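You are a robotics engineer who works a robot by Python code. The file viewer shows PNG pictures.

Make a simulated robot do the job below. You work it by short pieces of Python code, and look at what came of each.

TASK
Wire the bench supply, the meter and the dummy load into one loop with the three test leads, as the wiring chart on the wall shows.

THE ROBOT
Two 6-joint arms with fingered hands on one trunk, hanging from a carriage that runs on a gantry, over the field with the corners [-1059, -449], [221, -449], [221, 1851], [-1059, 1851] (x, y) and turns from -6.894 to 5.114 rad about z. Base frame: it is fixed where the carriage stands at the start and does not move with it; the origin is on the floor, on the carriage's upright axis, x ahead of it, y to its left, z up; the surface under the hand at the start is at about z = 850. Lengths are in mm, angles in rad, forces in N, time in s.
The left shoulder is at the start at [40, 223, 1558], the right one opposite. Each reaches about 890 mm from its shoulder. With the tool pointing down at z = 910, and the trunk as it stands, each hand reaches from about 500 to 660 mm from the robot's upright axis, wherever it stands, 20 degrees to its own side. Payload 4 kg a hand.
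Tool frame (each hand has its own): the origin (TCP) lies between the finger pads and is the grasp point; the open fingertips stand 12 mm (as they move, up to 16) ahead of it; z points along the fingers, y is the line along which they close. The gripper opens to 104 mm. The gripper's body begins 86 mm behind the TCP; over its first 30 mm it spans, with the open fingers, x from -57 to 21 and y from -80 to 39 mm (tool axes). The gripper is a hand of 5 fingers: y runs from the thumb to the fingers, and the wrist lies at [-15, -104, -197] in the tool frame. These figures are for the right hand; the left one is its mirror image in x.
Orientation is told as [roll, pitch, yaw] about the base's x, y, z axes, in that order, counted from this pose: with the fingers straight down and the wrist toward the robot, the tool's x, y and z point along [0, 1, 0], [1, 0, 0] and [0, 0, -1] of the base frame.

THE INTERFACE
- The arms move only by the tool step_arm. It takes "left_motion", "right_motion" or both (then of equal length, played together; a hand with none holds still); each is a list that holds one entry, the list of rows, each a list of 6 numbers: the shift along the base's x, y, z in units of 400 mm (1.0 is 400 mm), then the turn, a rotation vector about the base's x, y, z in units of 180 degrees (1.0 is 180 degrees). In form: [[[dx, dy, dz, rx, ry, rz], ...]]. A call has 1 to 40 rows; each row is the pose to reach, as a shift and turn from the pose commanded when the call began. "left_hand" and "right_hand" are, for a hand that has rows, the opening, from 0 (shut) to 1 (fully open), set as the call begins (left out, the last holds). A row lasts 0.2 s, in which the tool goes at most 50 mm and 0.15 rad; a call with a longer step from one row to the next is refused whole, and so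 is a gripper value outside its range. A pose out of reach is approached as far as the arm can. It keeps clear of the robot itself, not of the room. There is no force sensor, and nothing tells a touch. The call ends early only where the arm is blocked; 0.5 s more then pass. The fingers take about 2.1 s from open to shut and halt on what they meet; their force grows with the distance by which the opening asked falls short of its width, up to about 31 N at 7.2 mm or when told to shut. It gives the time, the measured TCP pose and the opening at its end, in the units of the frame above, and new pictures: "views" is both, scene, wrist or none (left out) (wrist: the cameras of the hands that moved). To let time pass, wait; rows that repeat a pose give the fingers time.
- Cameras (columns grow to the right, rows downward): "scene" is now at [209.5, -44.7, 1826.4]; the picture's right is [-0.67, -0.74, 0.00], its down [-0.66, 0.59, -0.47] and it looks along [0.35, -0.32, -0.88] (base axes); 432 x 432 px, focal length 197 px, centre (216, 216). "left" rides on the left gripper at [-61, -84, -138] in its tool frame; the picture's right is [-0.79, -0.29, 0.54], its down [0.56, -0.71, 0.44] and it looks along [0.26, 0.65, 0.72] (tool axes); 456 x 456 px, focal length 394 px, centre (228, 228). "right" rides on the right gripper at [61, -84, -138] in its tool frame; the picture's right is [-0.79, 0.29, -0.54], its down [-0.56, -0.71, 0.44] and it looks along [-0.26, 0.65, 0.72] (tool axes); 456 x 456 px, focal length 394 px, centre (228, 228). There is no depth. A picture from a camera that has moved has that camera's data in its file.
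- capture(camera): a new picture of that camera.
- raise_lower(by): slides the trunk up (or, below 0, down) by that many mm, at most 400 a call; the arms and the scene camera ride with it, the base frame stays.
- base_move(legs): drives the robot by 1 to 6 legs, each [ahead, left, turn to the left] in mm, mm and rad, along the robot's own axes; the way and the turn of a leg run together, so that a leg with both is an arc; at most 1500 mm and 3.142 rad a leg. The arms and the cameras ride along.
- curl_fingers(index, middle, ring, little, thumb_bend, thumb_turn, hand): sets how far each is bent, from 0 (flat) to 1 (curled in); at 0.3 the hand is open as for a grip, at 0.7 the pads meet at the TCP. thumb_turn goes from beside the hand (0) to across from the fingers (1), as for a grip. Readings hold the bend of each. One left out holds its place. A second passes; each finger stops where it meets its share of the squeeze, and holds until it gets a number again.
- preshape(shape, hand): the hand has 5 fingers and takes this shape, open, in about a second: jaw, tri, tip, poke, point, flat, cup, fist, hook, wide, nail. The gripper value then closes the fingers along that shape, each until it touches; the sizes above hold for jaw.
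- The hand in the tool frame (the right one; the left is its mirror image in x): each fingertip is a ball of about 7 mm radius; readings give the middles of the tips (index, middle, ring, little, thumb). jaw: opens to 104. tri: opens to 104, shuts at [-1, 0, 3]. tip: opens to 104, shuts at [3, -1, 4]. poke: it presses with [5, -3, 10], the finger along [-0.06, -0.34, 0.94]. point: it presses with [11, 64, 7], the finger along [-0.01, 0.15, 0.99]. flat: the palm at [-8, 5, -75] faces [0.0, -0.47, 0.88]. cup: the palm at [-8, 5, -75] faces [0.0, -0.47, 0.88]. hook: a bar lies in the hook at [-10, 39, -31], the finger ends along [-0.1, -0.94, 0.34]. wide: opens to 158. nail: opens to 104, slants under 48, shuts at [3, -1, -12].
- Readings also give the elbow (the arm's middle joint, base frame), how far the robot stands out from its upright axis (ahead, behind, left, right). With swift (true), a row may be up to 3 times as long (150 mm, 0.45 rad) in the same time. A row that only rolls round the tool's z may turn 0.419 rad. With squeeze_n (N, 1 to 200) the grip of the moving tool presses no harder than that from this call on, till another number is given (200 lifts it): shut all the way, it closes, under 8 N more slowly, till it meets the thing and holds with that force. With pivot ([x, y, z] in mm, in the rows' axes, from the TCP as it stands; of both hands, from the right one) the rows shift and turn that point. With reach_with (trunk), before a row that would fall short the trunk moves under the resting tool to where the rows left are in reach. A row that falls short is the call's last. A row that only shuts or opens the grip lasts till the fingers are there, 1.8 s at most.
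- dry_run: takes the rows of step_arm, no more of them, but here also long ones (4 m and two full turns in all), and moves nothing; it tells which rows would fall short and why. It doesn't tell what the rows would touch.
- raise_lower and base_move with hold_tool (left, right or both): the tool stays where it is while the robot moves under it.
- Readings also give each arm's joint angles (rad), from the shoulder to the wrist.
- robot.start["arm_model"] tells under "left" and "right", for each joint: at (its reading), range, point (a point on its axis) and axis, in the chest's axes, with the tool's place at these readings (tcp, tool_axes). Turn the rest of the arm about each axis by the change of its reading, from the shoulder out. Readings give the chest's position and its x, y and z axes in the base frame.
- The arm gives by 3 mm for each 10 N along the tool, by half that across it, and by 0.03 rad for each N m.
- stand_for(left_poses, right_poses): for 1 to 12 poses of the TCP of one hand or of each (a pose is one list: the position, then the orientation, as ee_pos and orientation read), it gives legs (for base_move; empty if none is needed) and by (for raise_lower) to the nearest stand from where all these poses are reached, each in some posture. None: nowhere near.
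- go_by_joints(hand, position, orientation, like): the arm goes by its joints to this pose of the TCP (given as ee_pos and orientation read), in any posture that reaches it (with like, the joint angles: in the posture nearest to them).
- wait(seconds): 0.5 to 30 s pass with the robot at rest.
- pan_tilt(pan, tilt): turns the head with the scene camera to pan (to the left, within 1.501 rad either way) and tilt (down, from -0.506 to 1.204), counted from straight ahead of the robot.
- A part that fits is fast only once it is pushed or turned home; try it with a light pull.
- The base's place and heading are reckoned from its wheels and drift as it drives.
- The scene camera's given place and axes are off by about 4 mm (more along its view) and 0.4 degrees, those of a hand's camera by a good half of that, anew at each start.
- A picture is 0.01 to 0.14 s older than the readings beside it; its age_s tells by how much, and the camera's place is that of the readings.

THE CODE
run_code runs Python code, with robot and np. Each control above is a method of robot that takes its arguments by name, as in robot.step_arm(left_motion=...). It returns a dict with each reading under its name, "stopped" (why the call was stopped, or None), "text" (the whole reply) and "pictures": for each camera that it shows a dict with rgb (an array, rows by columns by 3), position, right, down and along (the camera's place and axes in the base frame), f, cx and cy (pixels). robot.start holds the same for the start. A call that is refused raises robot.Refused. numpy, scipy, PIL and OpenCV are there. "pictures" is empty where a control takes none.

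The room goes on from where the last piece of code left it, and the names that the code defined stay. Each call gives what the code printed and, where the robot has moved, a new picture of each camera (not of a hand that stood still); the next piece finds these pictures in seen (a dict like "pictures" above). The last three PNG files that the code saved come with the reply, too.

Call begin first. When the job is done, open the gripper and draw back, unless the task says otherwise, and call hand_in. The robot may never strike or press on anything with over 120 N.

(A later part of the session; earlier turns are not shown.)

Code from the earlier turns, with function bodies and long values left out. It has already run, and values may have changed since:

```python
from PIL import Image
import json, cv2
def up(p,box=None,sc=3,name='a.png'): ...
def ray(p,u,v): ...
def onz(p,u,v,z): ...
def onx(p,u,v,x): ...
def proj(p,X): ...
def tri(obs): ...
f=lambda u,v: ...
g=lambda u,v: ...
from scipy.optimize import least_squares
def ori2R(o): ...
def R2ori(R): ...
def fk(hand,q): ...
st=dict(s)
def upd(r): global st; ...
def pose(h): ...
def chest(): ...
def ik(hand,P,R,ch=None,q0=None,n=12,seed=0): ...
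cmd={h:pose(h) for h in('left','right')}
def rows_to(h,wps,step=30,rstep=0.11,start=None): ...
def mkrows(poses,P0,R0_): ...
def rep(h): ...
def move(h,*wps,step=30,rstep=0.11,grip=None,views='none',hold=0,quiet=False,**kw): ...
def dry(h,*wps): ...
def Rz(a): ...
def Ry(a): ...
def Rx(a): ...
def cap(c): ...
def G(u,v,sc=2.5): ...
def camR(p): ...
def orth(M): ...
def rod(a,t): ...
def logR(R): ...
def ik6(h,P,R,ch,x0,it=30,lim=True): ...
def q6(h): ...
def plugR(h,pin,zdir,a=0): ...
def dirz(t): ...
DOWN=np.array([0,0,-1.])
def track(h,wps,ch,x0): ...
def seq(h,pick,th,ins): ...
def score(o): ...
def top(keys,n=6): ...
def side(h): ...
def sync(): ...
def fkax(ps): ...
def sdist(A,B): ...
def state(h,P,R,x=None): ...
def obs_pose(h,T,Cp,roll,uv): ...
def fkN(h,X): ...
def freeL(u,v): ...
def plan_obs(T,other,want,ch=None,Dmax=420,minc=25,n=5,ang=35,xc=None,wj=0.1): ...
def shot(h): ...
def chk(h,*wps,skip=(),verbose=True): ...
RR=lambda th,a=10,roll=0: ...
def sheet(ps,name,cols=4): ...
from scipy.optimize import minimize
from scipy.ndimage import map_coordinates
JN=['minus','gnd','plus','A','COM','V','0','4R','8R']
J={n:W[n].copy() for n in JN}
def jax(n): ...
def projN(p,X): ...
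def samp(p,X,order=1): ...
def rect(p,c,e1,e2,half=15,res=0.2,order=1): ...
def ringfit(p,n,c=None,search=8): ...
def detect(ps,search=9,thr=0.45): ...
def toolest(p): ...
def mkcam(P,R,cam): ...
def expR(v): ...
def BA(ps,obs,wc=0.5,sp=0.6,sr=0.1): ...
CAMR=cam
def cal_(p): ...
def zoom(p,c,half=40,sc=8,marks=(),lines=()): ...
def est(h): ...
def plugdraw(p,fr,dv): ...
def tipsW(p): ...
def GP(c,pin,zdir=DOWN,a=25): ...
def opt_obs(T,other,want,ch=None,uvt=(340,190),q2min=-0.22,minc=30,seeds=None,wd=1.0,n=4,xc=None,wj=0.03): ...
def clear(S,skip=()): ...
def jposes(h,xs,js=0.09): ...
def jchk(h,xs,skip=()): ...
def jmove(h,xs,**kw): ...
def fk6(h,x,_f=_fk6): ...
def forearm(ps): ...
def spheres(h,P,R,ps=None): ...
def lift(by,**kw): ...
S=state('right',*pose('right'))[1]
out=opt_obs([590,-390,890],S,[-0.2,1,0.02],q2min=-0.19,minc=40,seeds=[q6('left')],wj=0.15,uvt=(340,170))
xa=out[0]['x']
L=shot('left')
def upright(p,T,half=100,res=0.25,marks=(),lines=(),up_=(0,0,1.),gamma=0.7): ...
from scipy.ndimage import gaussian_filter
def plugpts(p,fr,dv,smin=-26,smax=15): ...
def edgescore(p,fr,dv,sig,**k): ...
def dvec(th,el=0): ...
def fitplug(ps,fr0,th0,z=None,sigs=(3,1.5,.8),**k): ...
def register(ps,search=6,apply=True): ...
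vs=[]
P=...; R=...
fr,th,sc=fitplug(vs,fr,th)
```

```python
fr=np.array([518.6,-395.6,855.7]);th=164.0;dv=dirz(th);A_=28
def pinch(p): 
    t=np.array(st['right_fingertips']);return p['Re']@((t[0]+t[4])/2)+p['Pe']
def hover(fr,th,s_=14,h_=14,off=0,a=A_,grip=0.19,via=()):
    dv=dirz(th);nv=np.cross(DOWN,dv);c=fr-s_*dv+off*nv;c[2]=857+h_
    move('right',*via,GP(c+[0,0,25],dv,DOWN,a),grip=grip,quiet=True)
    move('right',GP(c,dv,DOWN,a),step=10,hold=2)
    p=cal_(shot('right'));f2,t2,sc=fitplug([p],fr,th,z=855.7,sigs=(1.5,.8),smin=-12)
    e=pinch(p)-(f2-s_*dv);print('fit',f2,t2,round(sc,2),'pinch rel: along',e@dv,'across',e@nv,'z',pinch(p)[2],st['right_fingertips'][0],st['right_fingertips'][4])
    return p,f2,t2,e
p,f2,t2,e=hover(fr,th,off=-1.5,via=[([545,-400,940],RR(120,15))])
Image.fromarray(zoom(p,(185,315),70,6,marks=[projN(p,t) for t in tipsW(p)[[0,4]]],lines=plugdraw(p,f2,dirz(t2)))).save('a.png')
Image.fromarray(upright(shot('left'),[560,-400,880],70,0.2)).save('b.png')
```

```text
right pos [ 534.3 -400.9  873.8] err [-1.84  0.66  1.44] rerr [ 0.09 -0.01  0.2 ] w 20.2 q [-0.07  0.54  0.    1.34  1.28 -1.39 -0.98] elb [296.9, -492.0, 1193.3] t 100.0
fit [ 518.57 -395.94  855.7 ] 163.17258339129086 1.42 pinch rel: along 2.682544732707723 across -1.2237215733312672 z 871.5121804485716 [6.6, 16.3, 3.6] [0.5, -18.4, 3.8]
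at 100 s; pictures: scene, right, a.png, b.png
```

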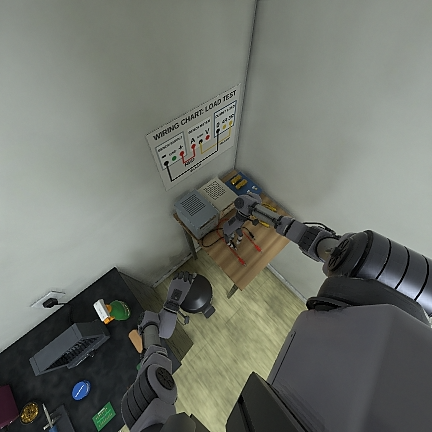

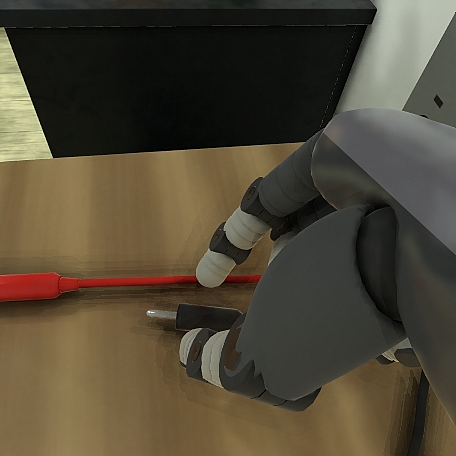

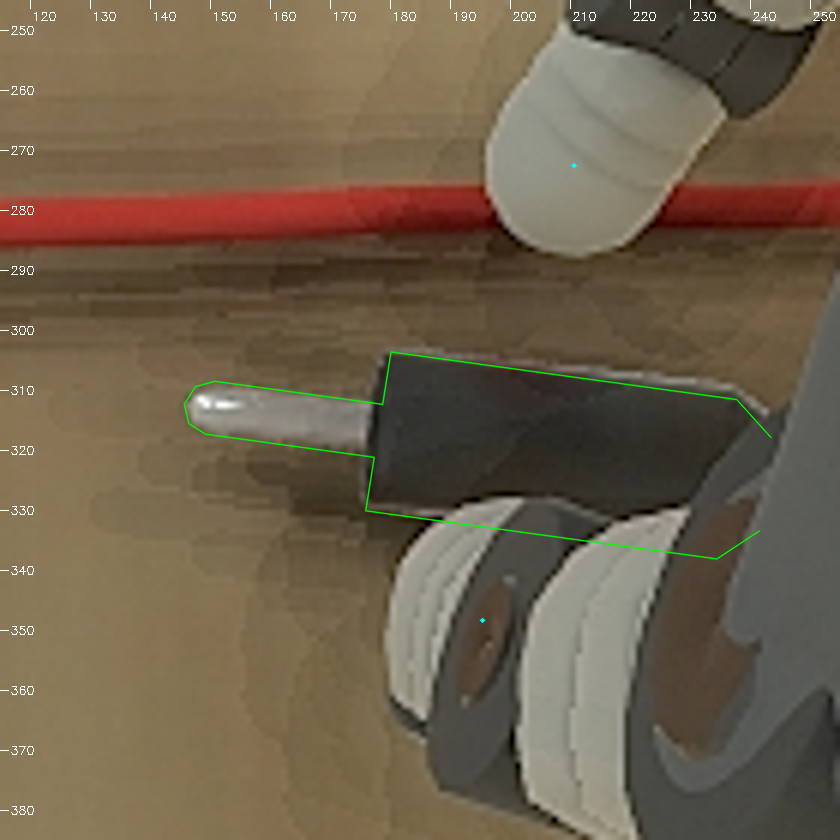

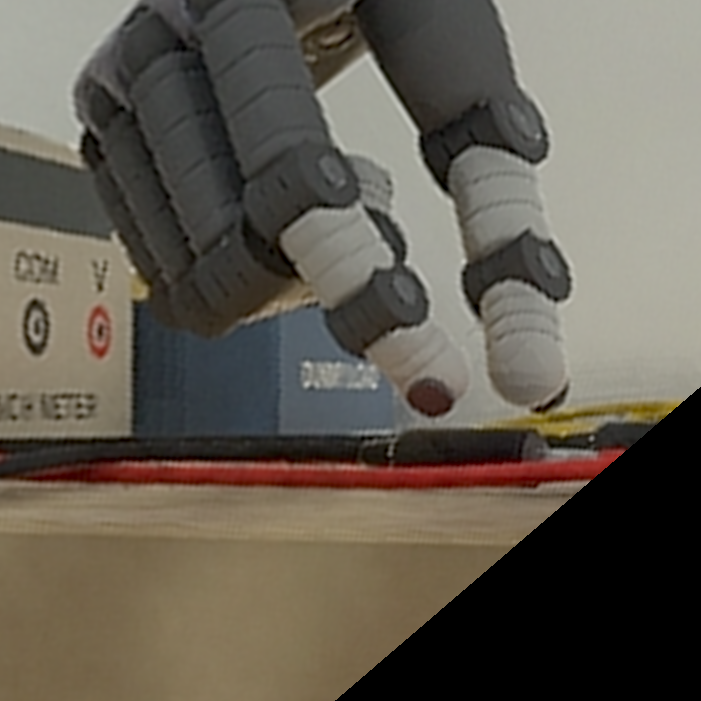

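```python
def rel(d,R=None,**k):
    return move('right',(cmd['right'][0]+np.array(d,float),cmd['right'][1] if R is None else R),**k)
def tips(): t=st['right_fingertips'];return t[0],t[4],round(float(np.linalg.norm(np.subtract(t[0],t[4]))),1)
rel(-2.5*dv+[0,0,-12],step=4,quiet=True);rel([0,0,-3.3],step=1.5,hold=2)
p=cal_(shot('right'));print(pinch(p),tips());l1=upright(shot('left'),[545,-400,870],40,0.16)
rel([0,0,0],grip=0,squeeze_n=6,hold=4);p1=cal_(shot('right'));print(pinch(p1),tips());l2=upright(shot('left'),[545,-400,870],40,0.16)
rel([0,0,20],step=5,hold=2);p2=cal_(shot('right'));print(pinch(p2),tips());l3=upright(shot('left'),[545,-400,870],40,0.16)
sheet([l1,l2,l3],'a.png',3)
sheet([zoom(q,(185,305),50,5,lines=plugdraw(p,f2,dirz(t2))) for q in(p,p1,p2)],'b.png',3)
```

```text
right pos [ 537.4 -402.1  861.2] err [-1.14  0.15  4.14] rerr [0.17 0.14 0.29] w 18.6 q [-0.02  0.51  0.    1.25  1.26 -1.39 -1.03] elb [310.0, -480.5, 1193.9] t 102.7
[ 531.99 -400.93  858.39] ([7.3, 15.8, 4.5], [0.5, -18.4, 3.8], 34.9)
right pos [ 538.6 -402.7  861.7] err [ 0.06 -0.45  4.64] rerr [-0.27  0.05  0.15] w 3.6 q [-0.02  0.51  0.    1.25  1.25 -1.39 -1.02] elb [310.0, -480.5, 1193.9] t 104.2
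[ 532.39 -402.87  858.09] ([5.7, 7.6, 4.5], [1.1, -12.2, 4.2], 20.3)
right pos [ 538.  -401.7  878.6] err [-0.54  0.55  1.54] rerr [ 0.12 -0.09  0.2 ] w 0.1 q [-0.06  0.54  0.    1.35  1.28 -1.4  -0.96] elb [301.1, -492.3, 1197.9] t 105.9
[ 533.68 -402.19  876.42] ([4.8, 3.5, 3.8], [-0.7, -7.0, 2.6], 11.9)
at 106 s; pictures: scene, right, a.png, b.png
```

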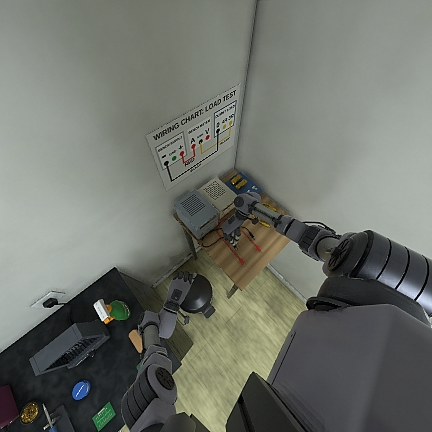

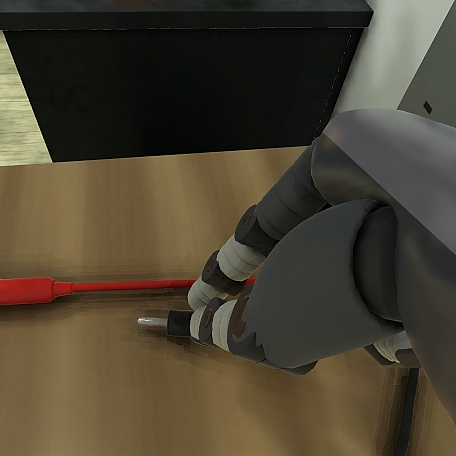

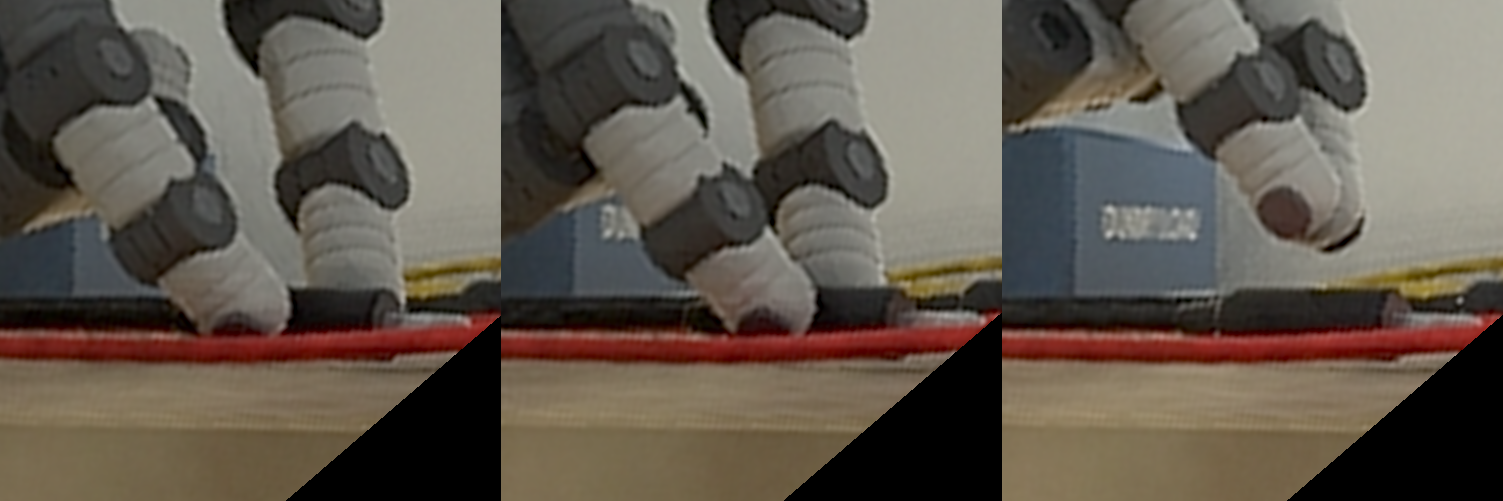

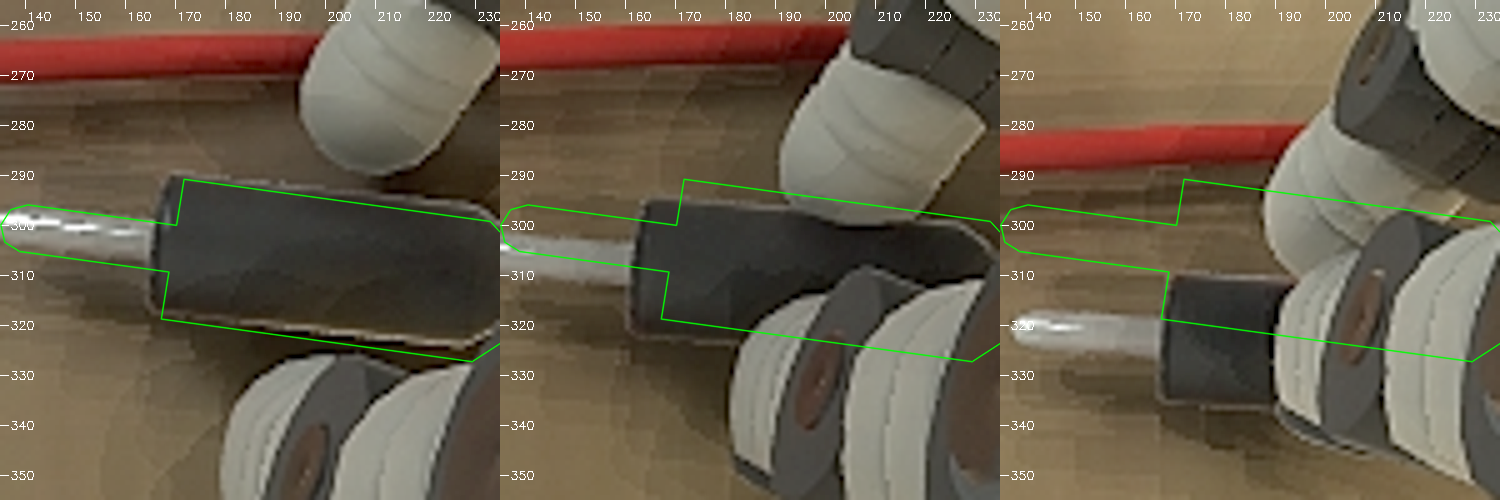

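```python
rel([0,0,50],grip=0.3,squeeze_n=200)
upd(robot.preshape(shape='nail',hand='right'))
for g_ in(0.3,0.2,0.12,0.2):
    move('right',cmd['right'],grip=g_,hold=2,quiet=True);print(g_,st['right_gripper_width'],st['right_fingertips'])
n_=np.array([6.0,24.5,0.4]);n_/=np.linalg.norm(n_);x_=np.cross(n_,[0,0,1.]);x_/=np.linalg.norm(x_);Gm=np.array([x_,n_,np.cross(x_,n_)]).T;Gc=np.array([4.1,-1.2,-13])
ims=[]
move('right',GP([535,-400,885],dirz(164),DOWN,15),hold=1);L=shot('left');ims.append(upright(L,[560,-400,900],60,0.2))
move('right',GP([535,-400,885],dirz(110),DOWN,15),hold=1);L=shot('left');ims.append(upright(L,[540,-400,900],60,0.2))
sheet(ims,'a.png',2)
```

```text
right pos [ 538.4 -401.3  926.8] err [-0.14  0.95 -0.26] rerr [-0.01 -0.08  0.21] w 30.3 q [-0.14  0.64  0.    1.56  1.35 -1.4  -0.81] elb [287.9, -523.1, 1216.3] t 106.8
0.3 31.3 [[8.5, 21.1, -12.1], [-10.0, -4.2, -46.8], [-26.8, -6.9, -54.7], [-41.8, -9.7, -62.0], [1.2, -24.2, -12.5]]
0.2 19.7 [[7.5, 16.5, -12.5], [-10.0, -4.2, -46.8], [-26.8, -6.9, -54.7], [-41.8, -9.7, -62.0], [-0.3, -18.6, -12.8]]
0.12 12.2 [[7.1, 12.3, -11.8], [-10.0, -4.2, -46.8], [-26.8, -6.9, -54.7], [-41.8, -9.7, -62.0], [1.2, -14.2, -13.1]]
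0.2 18.9 [[6.7, 16.6, -12.7], [-10.0, -4.2, -46.8], [-26.8, -6.9, -54.7], [-41.8, -9.7, -62.0], [0.3, -17.5, -13.6]]
right pos [ 536.7 -399.3  872.3] err [0.86 0.53 0.96] rerr [0.09 0.2  0.14] w 19.0 q [-0.22  0.56  0.    1.54  1.22 -1.16 -0.99] elb [254.7, -505.2, 1201.6] t 115.2
right pos [ 536.9 -400.1  872.3] err [1.27 0.48 0.96] rerr [ 0.19 -0.19  0.23] w 19.0 q [-0.5   0.42  0.    1.75  0.58 -0.6   0.14] elb [160.1, -484.6, 1202.8] t 117.6
at 118 s; pictures: scene, right, a.png
```

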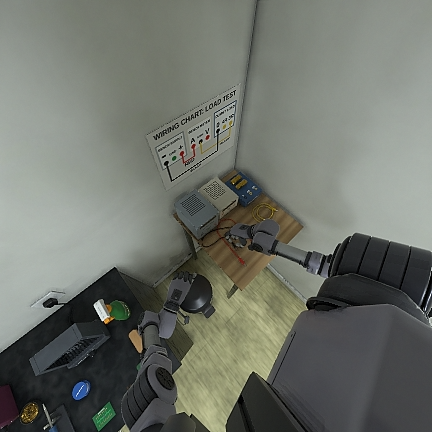

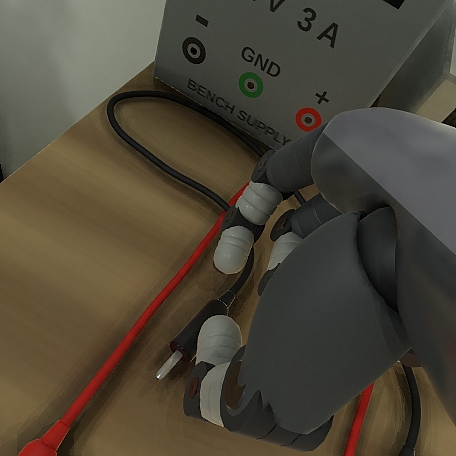

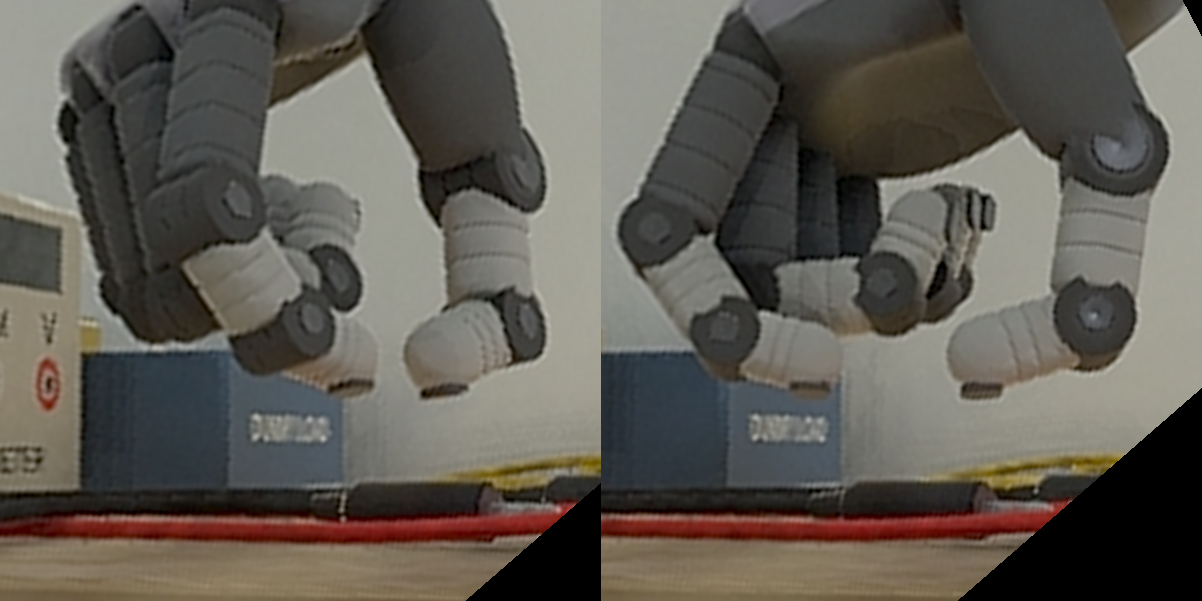

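```python
move('right',GP([480,-375,915],dirz(130),DOWN,10),hold=1);v1=cal_(shot('right'))
move('right',GP([465,-368,900],dirz(168),DOWN,12),hold=1);v2=cal_(shot('right'))
fr,th,sc=fitplug([v1,v2],[434,-364,855.7],170,z=855.7,sigs=(6,3,1.5,.8),smin=-18);print(fr,th,sc)
sheet([zoom(p,projN(p,fr-8*dvec(th)),70,4,lines=plugdraw(p,fr,dvec(th))) for p in (v1,v2)],'a.png',2)
S=state('right',*pose('right'))[1]
out=opt_obs([470,-370,870],S,[-0.1,1,0.04],q2min=-0.19,minc=35,seeds=[q6('left')],wj=0.15,uvt=(350,170))
xb=out[0]['x'];jchk('left',[xb])
```

```text
right pos [ 481.  -376.4  902.8] err [-0.55 -0.16  1.34] rerr [0.09 0.16 0.29] w 19.0 q [-0.65  0.46  0.    1.97  0.67 -0.68 -0.18] elb [125.6, -504.7, 1232.0] t 119.1
right pos [ 467.  -368.5  887.1] err [ 0.48 -0.58  0.7 ] rerr [ 0.01 -0.02  0.4 ] w 19.0 q [-0.47  0.54  0.    1.83  1.13 -1.07 -0.95] elb [183.3, -518.0, 1216.5] t 121.2
[ 436.91 -370.74  855.7 ] 174.67540317765759 1.4113388738936057
0.65 [ 484. -178.  854.] [ 0.33 -0.97 -1.4 ] [ 0.28 -0.19  0.3   1.75 -1.32 -2.8 ] D 330 cam [359. -60. 847.] uv [362. 166.] (37.322, 'bench', 5) 133
jchk (37.322, 'bench', 5) other 133
at 121 s; pictures: scene, right, a.png
```

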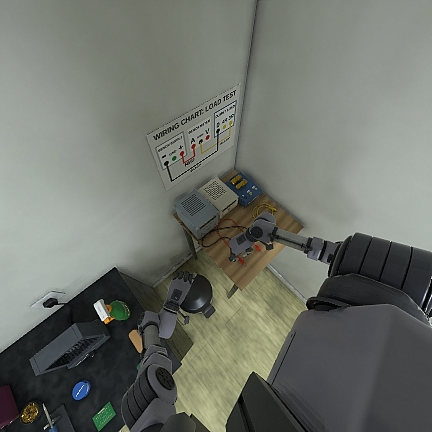

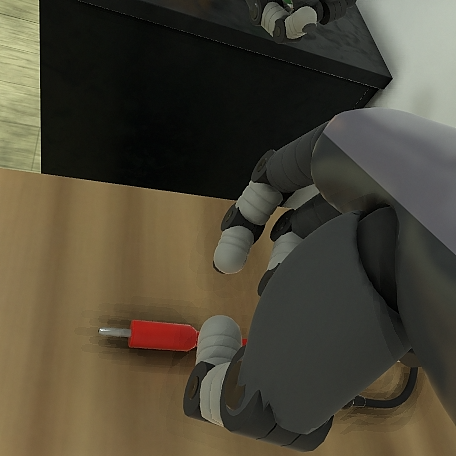

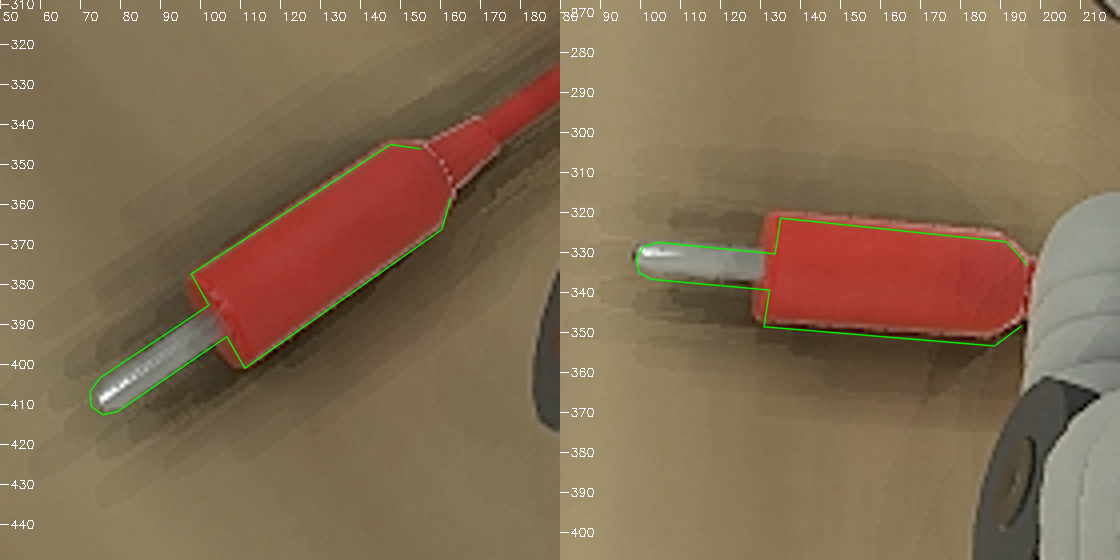

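```python
out=opt_obs([470,-370,865],S,[-0.2,1,0.12],q2min=-0.19,minc=35,seeds=[q6('left')],wj=0.15,uvt=(350,150),wd=3)
xb=out[0]['x'];jchk('left',[xb]);jmove('left',[xb])
fr=np.array([436.4,-370.5,855.7]);th=175.5;dv=dirz(th)
p,f2,t2,e=hover(fr,th,s_=15,h_=16,a=12,grip=0.22)
Image.fromarray(zoom(p,(195,305),70,5,marks=[projN(p,t) for t in tipsW(p)[[0,4]]],lines=plugdraw(p,f2,dirz(t2)))).save('a.png')
Image.fromarray(upright(shot('left'),[460,-370,875],50,0.16)).save('b.png')
```

```text
0.71 [ 487. -160.  831.] [-0.43 -0.72 -0.89] [ 0.36 -0.19  0.3   1.52 -1.19 -2.15] D 348 cam [386. -33. 888.] uv [364. 151.] (36.258, 'bench', 5) 153
jchk (36.258, 'bench', 5) other 146
left pos [ 489.1 -162.3  830.6] err [ 1.93 -1.82  0.01] rerr [0.18 0.12 0.02] w 0.0 q [ 0.38 -0.19  0.    0.27  1.53 -1.19 -2.16] elb [319.7, 84.0, 1187.7] t 123.4
right pos [ 451.7 -371.3  859.7] err [-1.15  0.1   0.3 ] rerr [-0.   -0.07 -0.11] w 21.8 q [-0.43  0.49  0.    1.73  1.14 -1.15 -1.14] elb [188.6, -501.5, 1203.8] t 125.2
fit [ 437.15 -369.69  855.7 ] 175.14535681823168 1.51 pinch rel: along 1.726991316181477 across -1.3717091960637595 z 873.0997611678713 [6.7, 16.9, -12.6] [0.7, -19.1, -13.8]
at 125 s; pictures: scene, right, left, a.png, b.png
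```

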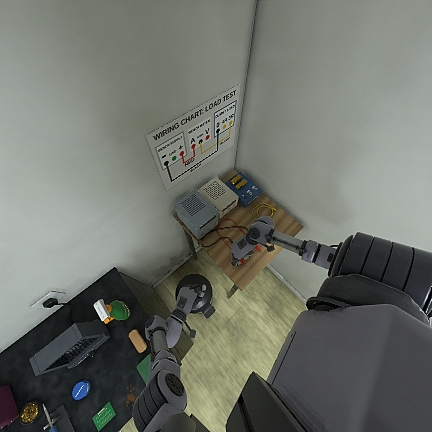

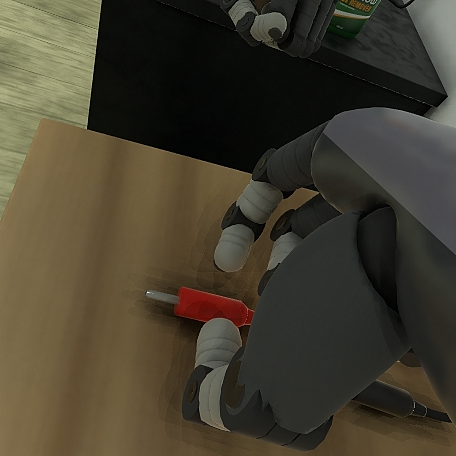

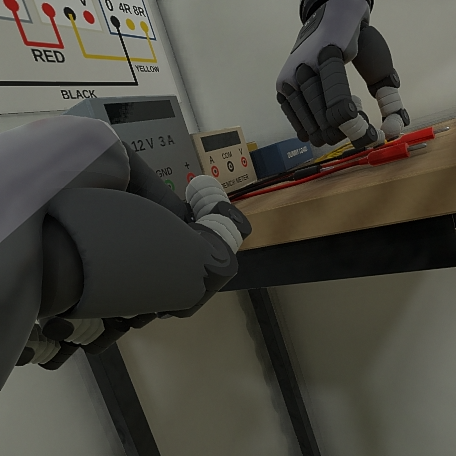

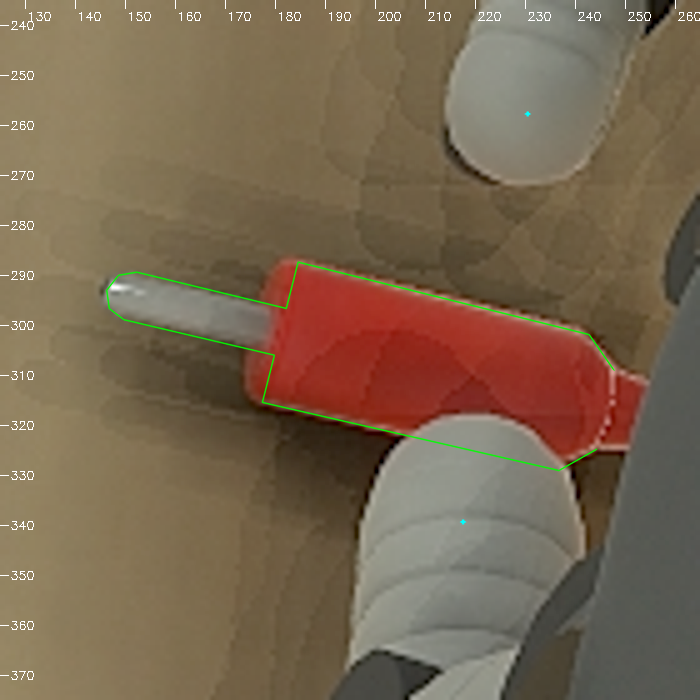

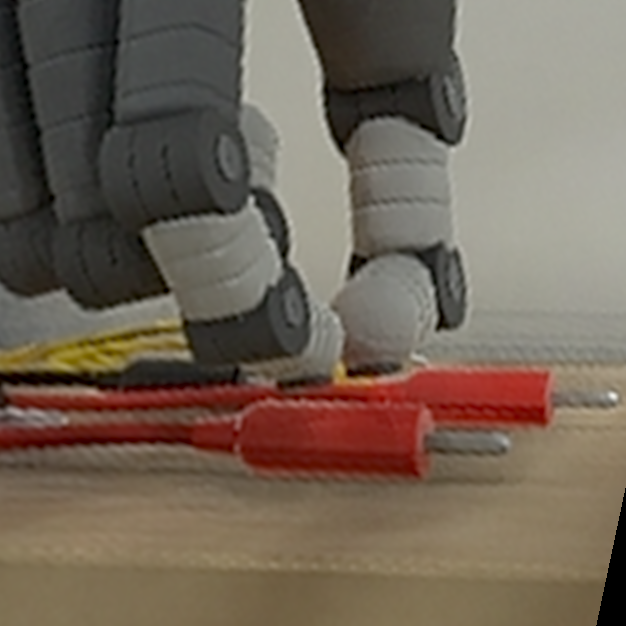

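```python
nv=np.cross(DOWN,dv);T_=[455,-370,872]
rel(-0.5*dv+1.2*nv+[0,0,-12],step=4,quiet=True);rel([0,0,-3.5],step=1.5,hold=2)
p=cal_(shot('right'));print(pinch(p),tips());l1=upright(shot('left'),T_,40,0.16)
rel([0,0,0],grip=0,squeeze_n=5,hold=1);p1=cal_(shot('right'));print(pinch(p1),tips());l2=upright(shot('left'),T_,40,0.16)
rel([0,0,24],step=8,hold=1);p2=cal_(shot('right'));print(pinch(p2),tips());l3=upright(shot('left'),T_,40,0.16)
sheet([l1,l2,l3],'a.png',3)
sheet([zoom(q,(200,295),60,4) for q in(p,p1,p2)],'b.png',3)
```

```text
right pos [ 452.5 -369.5  844.5] err [-0.95  0.74  0.6 ] rerr [-0.   -0.07 -0.11] w 21.8 q [-0.4   0.46  0.    1.67  1.12 -1.15 -1.18] elb [192.9, -487.4, 1196.5] t 127.4
[ 451.22 -370.36  858.37] ([6.7, 16.9, -12.6], [0.7, -19.1, -13.8], 36.5)
right pos [ 452.5 -369.6  844.6] err [-0.95  0.64  0.7 ] rerr [-0.   -0.07 -0.11] w 7.3 q [-0.4   0.46  0.    1.67  1.12 -1.15 -1.18] elb [192.9, -487.4, 1196.5] t 129.1
[ 450.66 -371.61  858.68] ([7.6, 7.9, -12.2], [0.2, -12.7, -14.5], 22.0)
right pos [ 452.7 -369.1  869.3] err [-0.75  1.14  1.4 ] rerr [-0.   -0.07 -0.11] w 6.7 q [-0.44  0.5   0.    1.77  1.13 -1.15 -1.1 ] elb [189.3, -506.5, 1205.6] t 130.3
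[ 450.16 -371.4   882.31] ([7.6, 7.9, -12.2], [-0.1, -13.3, -13.3], 22.6)
at 130 s; pictures: scene, right, a.png, b.png
```

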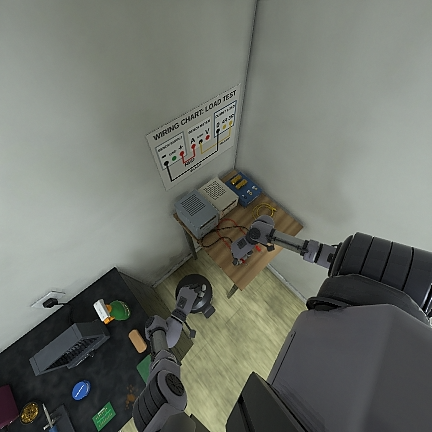

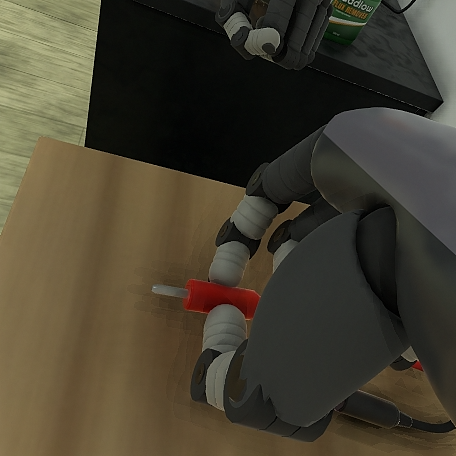

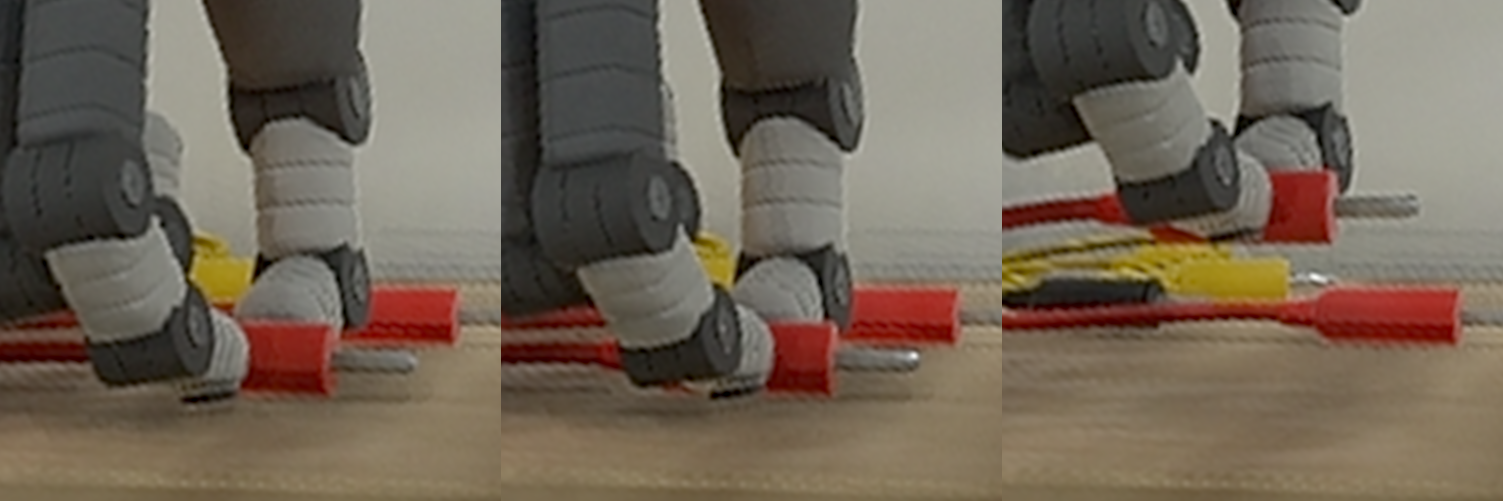

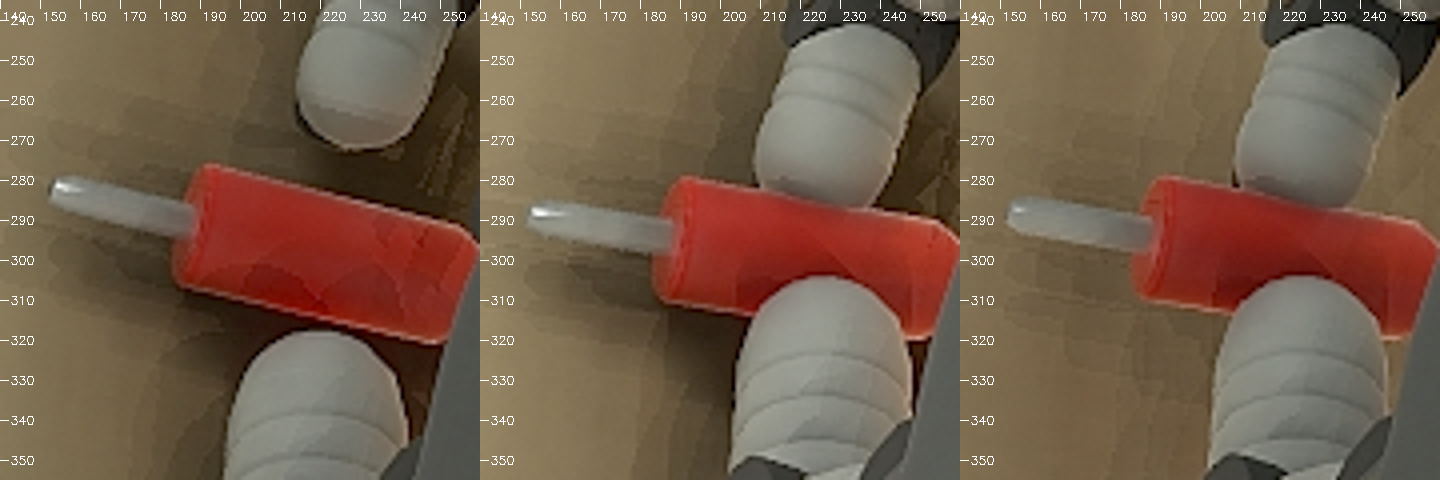

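```python
rel([0,0,-10],step=5,hold=0,quiet=True)
ims=[];ims2=[]
upd(robot.wait(seconds=3));p=cal_(shot('right'));print(tips());ims.append(zoom(p,(200,295),60,4));ims2.append(upright(shot('left'),T_,40,0.167))
for F in(12,22):
    rel([0,0,0],grip=0,squeeze_n=F,hold=3,quiet=True);upd(robot.wait(seconds=2));p=cal_(shot('right'));print(F,tips());ims.append(zoom(p,(200,295),60,4));ims2.append(upright(shot('left'),T_,40,0.167))
sheet(ims,'a.png',3);sheet(ims2,'b.png',3)
```

```text
([7.6, 7.9, -12.2], [-0.1, -13.3, -13.3], 22.6)
12 ([7.4, 6.9, -12.3], [0.0, -12.0, -13.5], 20.3)
22 ([5.6, 5.6, -13.1], [-1.4, -11.6, -12.8], 18.6)
at 141 s; pictures: scene, right, a.png, b.png
```

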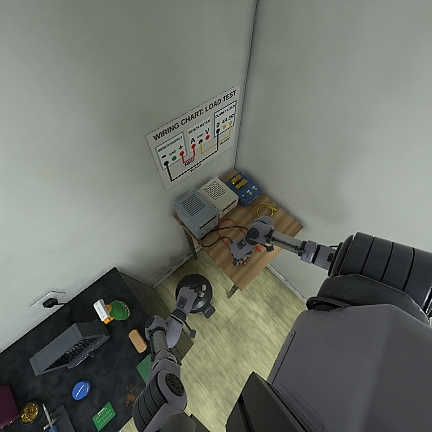

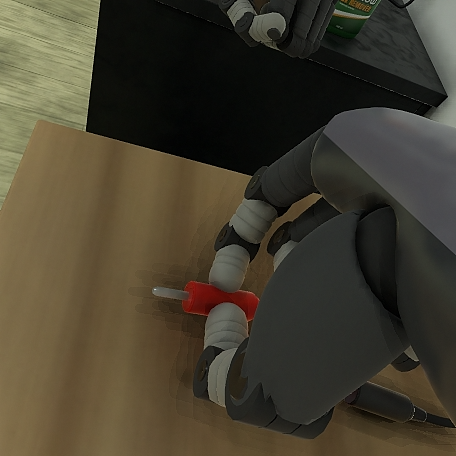

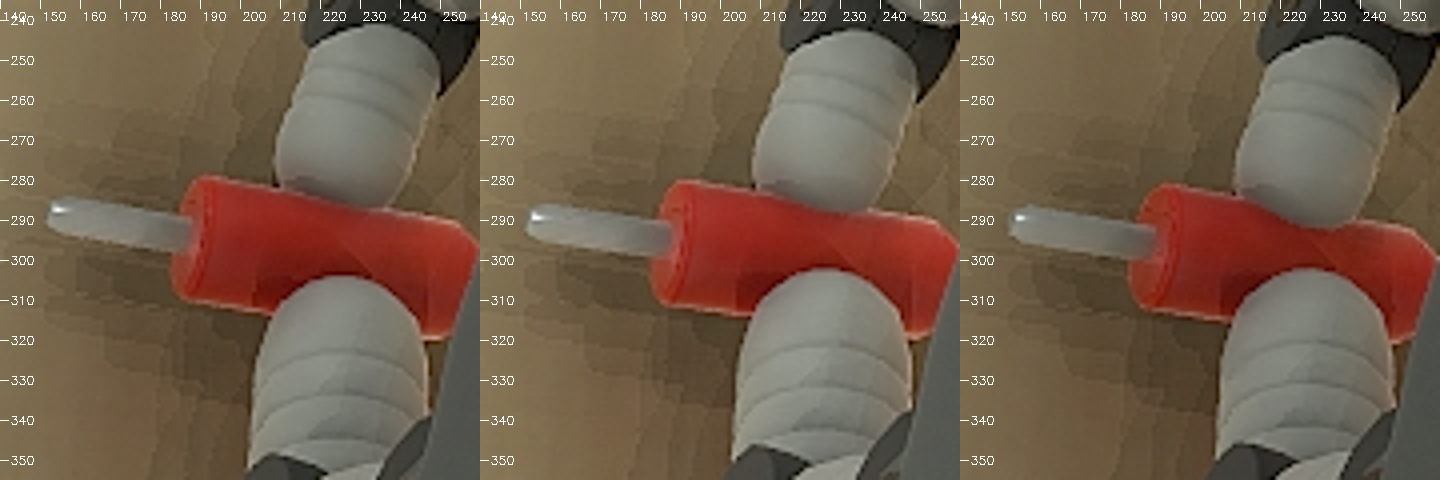

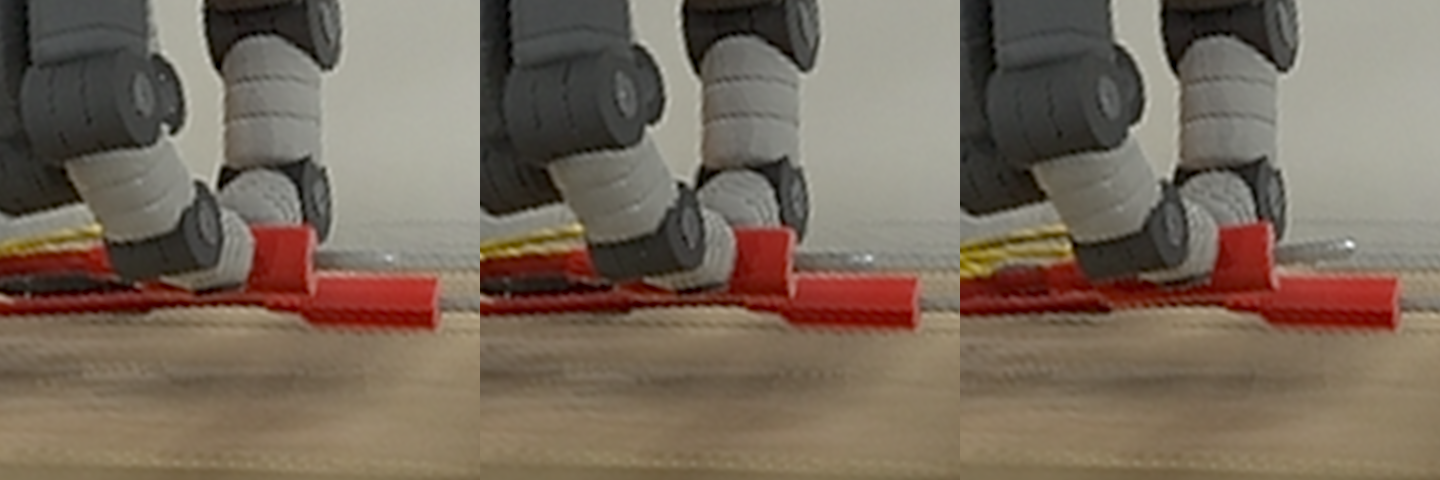

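```python
rel([0,0,4],grip=0,squeeze_n=8,hold=1)
move('right',GP([462,-315,872],dirz(152),DOWN,7),step=15,rstep=0.08)
move('right',GP([462,-315,859],dirz(152),DOWN,7),step=4,hold=1)
rel([0,0,0],grip=0.24,hold=3)
rel([0,0,45],step=10,hold=1)
move('right',GP([490,-470,915],dirz(130),DOWN,10),hold=1);v1=cal_(shot('right'))
move('right',GP([462,-480,900],dirz(165),DOWN,12),hold=1);v2=cal_(shot('right'))
fr,th,sc=fitplug([v1,v2],[430,-476,855.7],172,z=855.7,sigs=(6,3,1.5,.8),smin=-18);print(fr,th,sc)
sheet([zoom(p,projN(p,fr-8*dvec(th)),70,4,lines=plugdraw(p,fr,dvec(th))) for p in (v1,v2)],'a.png',2)
```

```text
right pos [ 454.  -369.2  862.4] err [0.55 1.04 0.5 ] rerr [-0.   -0.07 -0.11] w 3.3 q [-0.43  0.49  0.    1.74  1.13 -1.15 -1.13] elb [190.3, -499.5, 1203.0] t 141.5
right pos [ 463.3 -316.6  858.8] err [-1.23 -0.7   0.22] rerr [ 0.01 -0.05  0.24] w 2.9 q [-0.52  0.27  0.    1.85  0.78 -0.88 -0.78] elb [137.3, -439.7, 1191.1] t 143.3
right pos [ 463.5 -315.2  845.7] err [-1.03  0.7   0.12] rerr [ 0.1  -0.12  0.24] w 4.8 q [-0.5   0.26  0.    1.81  0.79 -0.87 -0.81] elb [139.0, -435.9, 1184.6] t 144.5
right pos [ 463.4 -315.4  844.6] err [-1.13  0.5  -0.98] rerr [ 0.01 -0.05  0.41] w 26.5 q [-0.5   0.26  0.    1.8   0.79 -0.87 -0.81] elb [140.6, -433.4, 1183.8] t 146.6
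right pos [ 463.3 -314.9  892.2] err [-1.23  1.    1.62] rerr [-0.02 -0.17  0.24] w 26.5 q [-0.56  0.3   0.    1.97  0.75 -0.93 -0.68] elb [125.0, -451.8, 1200.0] t 148.0
right pos [ 488.  -470.9  901. ] err [-3.55  0.34 -0.46] rerr [ 0.29 -0.25  0.01] w 26.5 q [-0.73  0.8   0.    1.83  1.05 -0.44 -0.27] elb [168.8, -590.0, 1293.0] t 149.8
right pos [ 463.  -479.6  886.6] err [-0.53  0.4   0.2 ] rerr [0.02 0.11 0.36] w 26.5 q [-0.55  0.85  0.    1.65  1.56 -0.89 -1.16] elb [215.2, -593.2, 1281.3] t 151.3
[ 427.04 -476.29  855.7 ] 185.58757700924733 1.1105337744151935
at 151 s; pictures: scene, right, a.png
```

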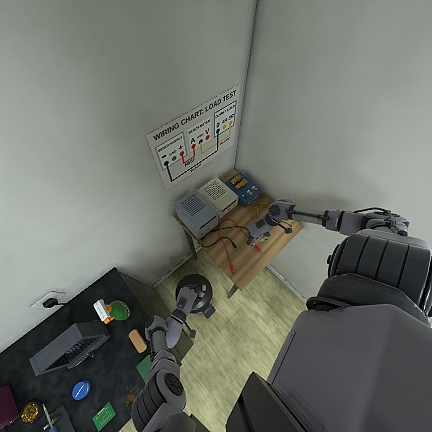

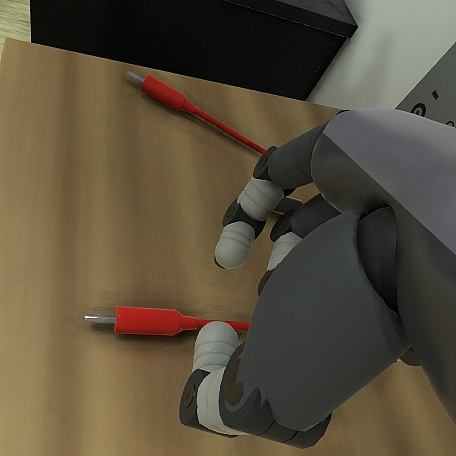

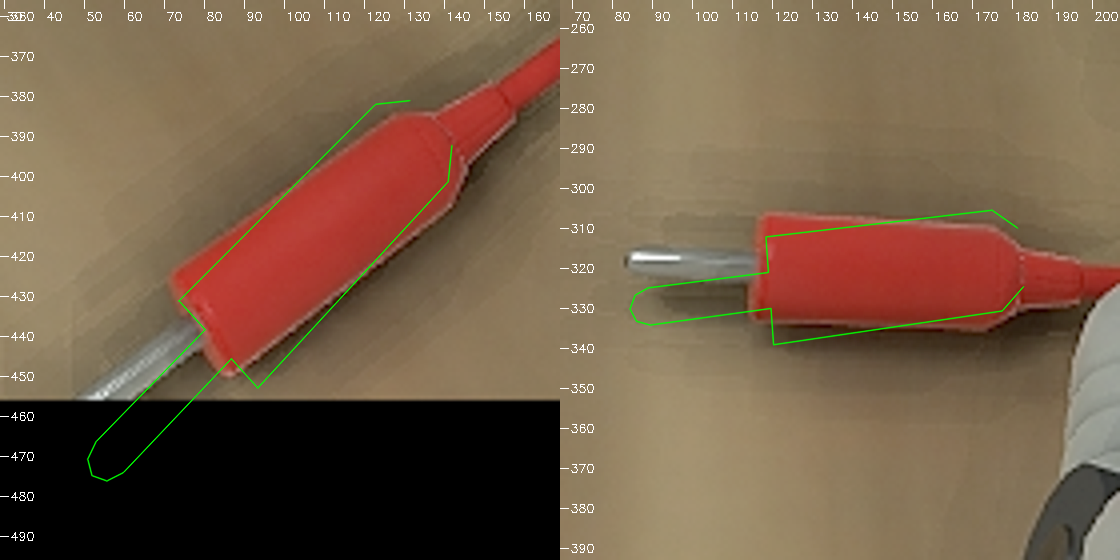

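```python
PIN=14.0
def plugpts(p,fr,dv,smin=-26,smax=15):
    dv=dv/np.linalg.norm(dv);v=fr-p['position'];v/=np.linalg.norm(v);n=np.cross(dv,v);n/=np.linalg.norm(n);m=np.cross(n,dv)
    if m@v>0:m=-m
    X=[];N=[];w=[]
    for a in np.arange(smin,-0.9,1.0):
        for sg in(1,-1):X.append(fr+dv*a+n*5.9*sg);N.append(n*sg);w.append(1)
    for a in np.arange(3,min(smax,PIN-2.4),1.0):
        for sg in(1,-1):X.append(fr+dv*a+n*2*sg);N.append(n*sg);w.append(.8)
    if smax>=15:
        t=dv-v*(dv@v);t/=np.linalg.norm(t)
        for an in(-.9,-.45,0,.45,.9):
            e=np.cos(an)*t+np.sin(an)*n;X.append(fr+dv*(PIN-2)+2*e);N.append(e);w.append(.7)
    sg=-1 if dv@v<0 else 1
    for an in(.6,.8,1.0):
        for s2 in(1,-1):
            X.append(fr+5.6*(sg*np.cos(an)*m+s2*np.sin(an)*n));N.append(dv);w.append(1.5)
    return np.array(X),np.array(N),np.array(w)
def plug3(p,fr,dv):
    dv=np.array(dv,float);dv/=np.linalg.norm(dv);n=np.cross(dv,fr-p['position']);n/=np.linalg.norm(n)
    prof=[(PIN,0),(PIN-.6,1.4),(PIN-2,2),(0,2),(0,5.9),(-27,5.9),(-30,3.5)]
    return [[fr+dv*a+n*b*sg for a,b in prof] for sg in(1,-1)]
def plugdraw(p,fr,dv): return [[projN(p,X) for X in L] for L in plug3(p,fr,dv)]
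def findplug(ps,fr0,th0,smin=-24,span=6,dth=12):
    dv=dirz(th0);nv=np.cross(DOWN,dv);c=[]
    for a in np.arange(-span,span+1,3):
        for b in np.arange(-span,span+.1,1.5):
            for t in np.arange(-dth,dth+1,4):
                f_=np.array(fr0,float)+a*dv+b*nv;f_[2]=855.7;c.append((-sum(edgescore(p,f_,dvec(th0+t),2,smin=smin) for p in ps),f_,th0+t))
    c.sort(key=lambda a:a[0])
    return max((fitplug(ps,f_,t,z=855.7,sigs=(1.5,.8),smin=smin) for _,f_,t in c[:3]),key=lambda r:r[2])
fr,th,sc=findplug([v1,v2],[427,-474,855.7],172);print(fr,th,sc)
def pick(fr,th,s_=15,a=12,grip=0.22,F=10,up_=24,via=(),look=None):
    p,f2,t2,e=hover(fr,th,s_=s_,h_=16,a=a,grip=grip,via=via);dv=dirz(th);nv=np.cross(DOWN,dv)
    assert np.linalg.norm(e[:2])<5,e
    z=pinch(p)[2]
    rel([-e[0],-e[1],-10],step=4,quiet=True);rel([0,0,857.6-(z-10)],step=1.5,hold=2)
    q=cal_(shot('right'));print('down',pinch(q),tips())
    rel([0,0,0],grip=0,squeeze_n=5,hold=1,quiet=True);q1=cal_(shot('right'));print('shut',pinch(q1),tips())
    rel([0,0,up_],step=8,hold=0,quiet=True);rel([0,0,0],grip=0,squeeze_n=F,hold=2);q2=cal_(shot('right'));print('up',pinch(q2),tips())
    sheet([zoom(p,(200,295),60,4,lines=plugdraw(p,f2,dirz(t2)))]+[zoom(k,(200,295),60,4) for k in(q,q1,q2)],'a.png',4)
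    return q,q1,q2
chk('right',GP(fr-15*dirz(th),dirz(th),DOWN,12),skip=('table',))
qs=pick(fr,th,F=7,up_=14)
```

```text
[ 426.53 -473.76  855.7 ] 174.62480905010656 1.4609756017531281
chk (76.686, 'wally', 13) margin 0.66 other 247 q2min 0.7 [-0.43  0.7   1.48  1.46 -1.06 -1.39]
right pos [ 441.6 -475.8  859.3] err [-1.37 -0.89 -0.1 ] rerr [ 0.02 -0.02  0.19] w 23.3 q [-0.48  0.75  0.    1.56  1.49 -1.04 -1.35] elb [210.1, -567.1, 1256.0] t 153.2
fit [ 426.86 -472.74  855.7 ] 173.18788324533296 1.47 pinch rel: along 2.4620527868159328 across -1.500947428582468 z 871.8770566738806 [7.8, 17.4, -11.1] [1.7, -18.3, -12.4]
right pos [ 446.  -474.3  845. ] err [ 0.44 -0.66 -0.12] rerr [ 0.02 -0.02  0.19] w 23.3 q [-0.43  0.7   0.    1.49  1.46 -1.06 -1.38] elb [219.9, -559.1, 1242.5] t 155.2
down [ 442.48 -473.4   858.08] ([8.5, 17.2, -12.4], [1.7, -18.3, -12.4], 36.1)
shut [ 442.82 -474.86  858.29] ([7.1, 9.0, -12.5], [1.5, -12.5, -13.0], 22.2)
right pos [ 445.4 -473.2  860.7] err [-0.16  0.44  1.58] rerr [-0.02  0.05  0.07] w 6.7 q [-0.48  0.74  0.    1.57  1.48 -1.04 -1.33] elb [213.0, -568.0, 1254.2] t 158.4
up [ 444.25 -474.01  872.96] ([7.1, 9.0, -12.5], [-0.9, -11.3, -13.4], 21.8)
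at 158 s; pictures: scene, right, a.png
```

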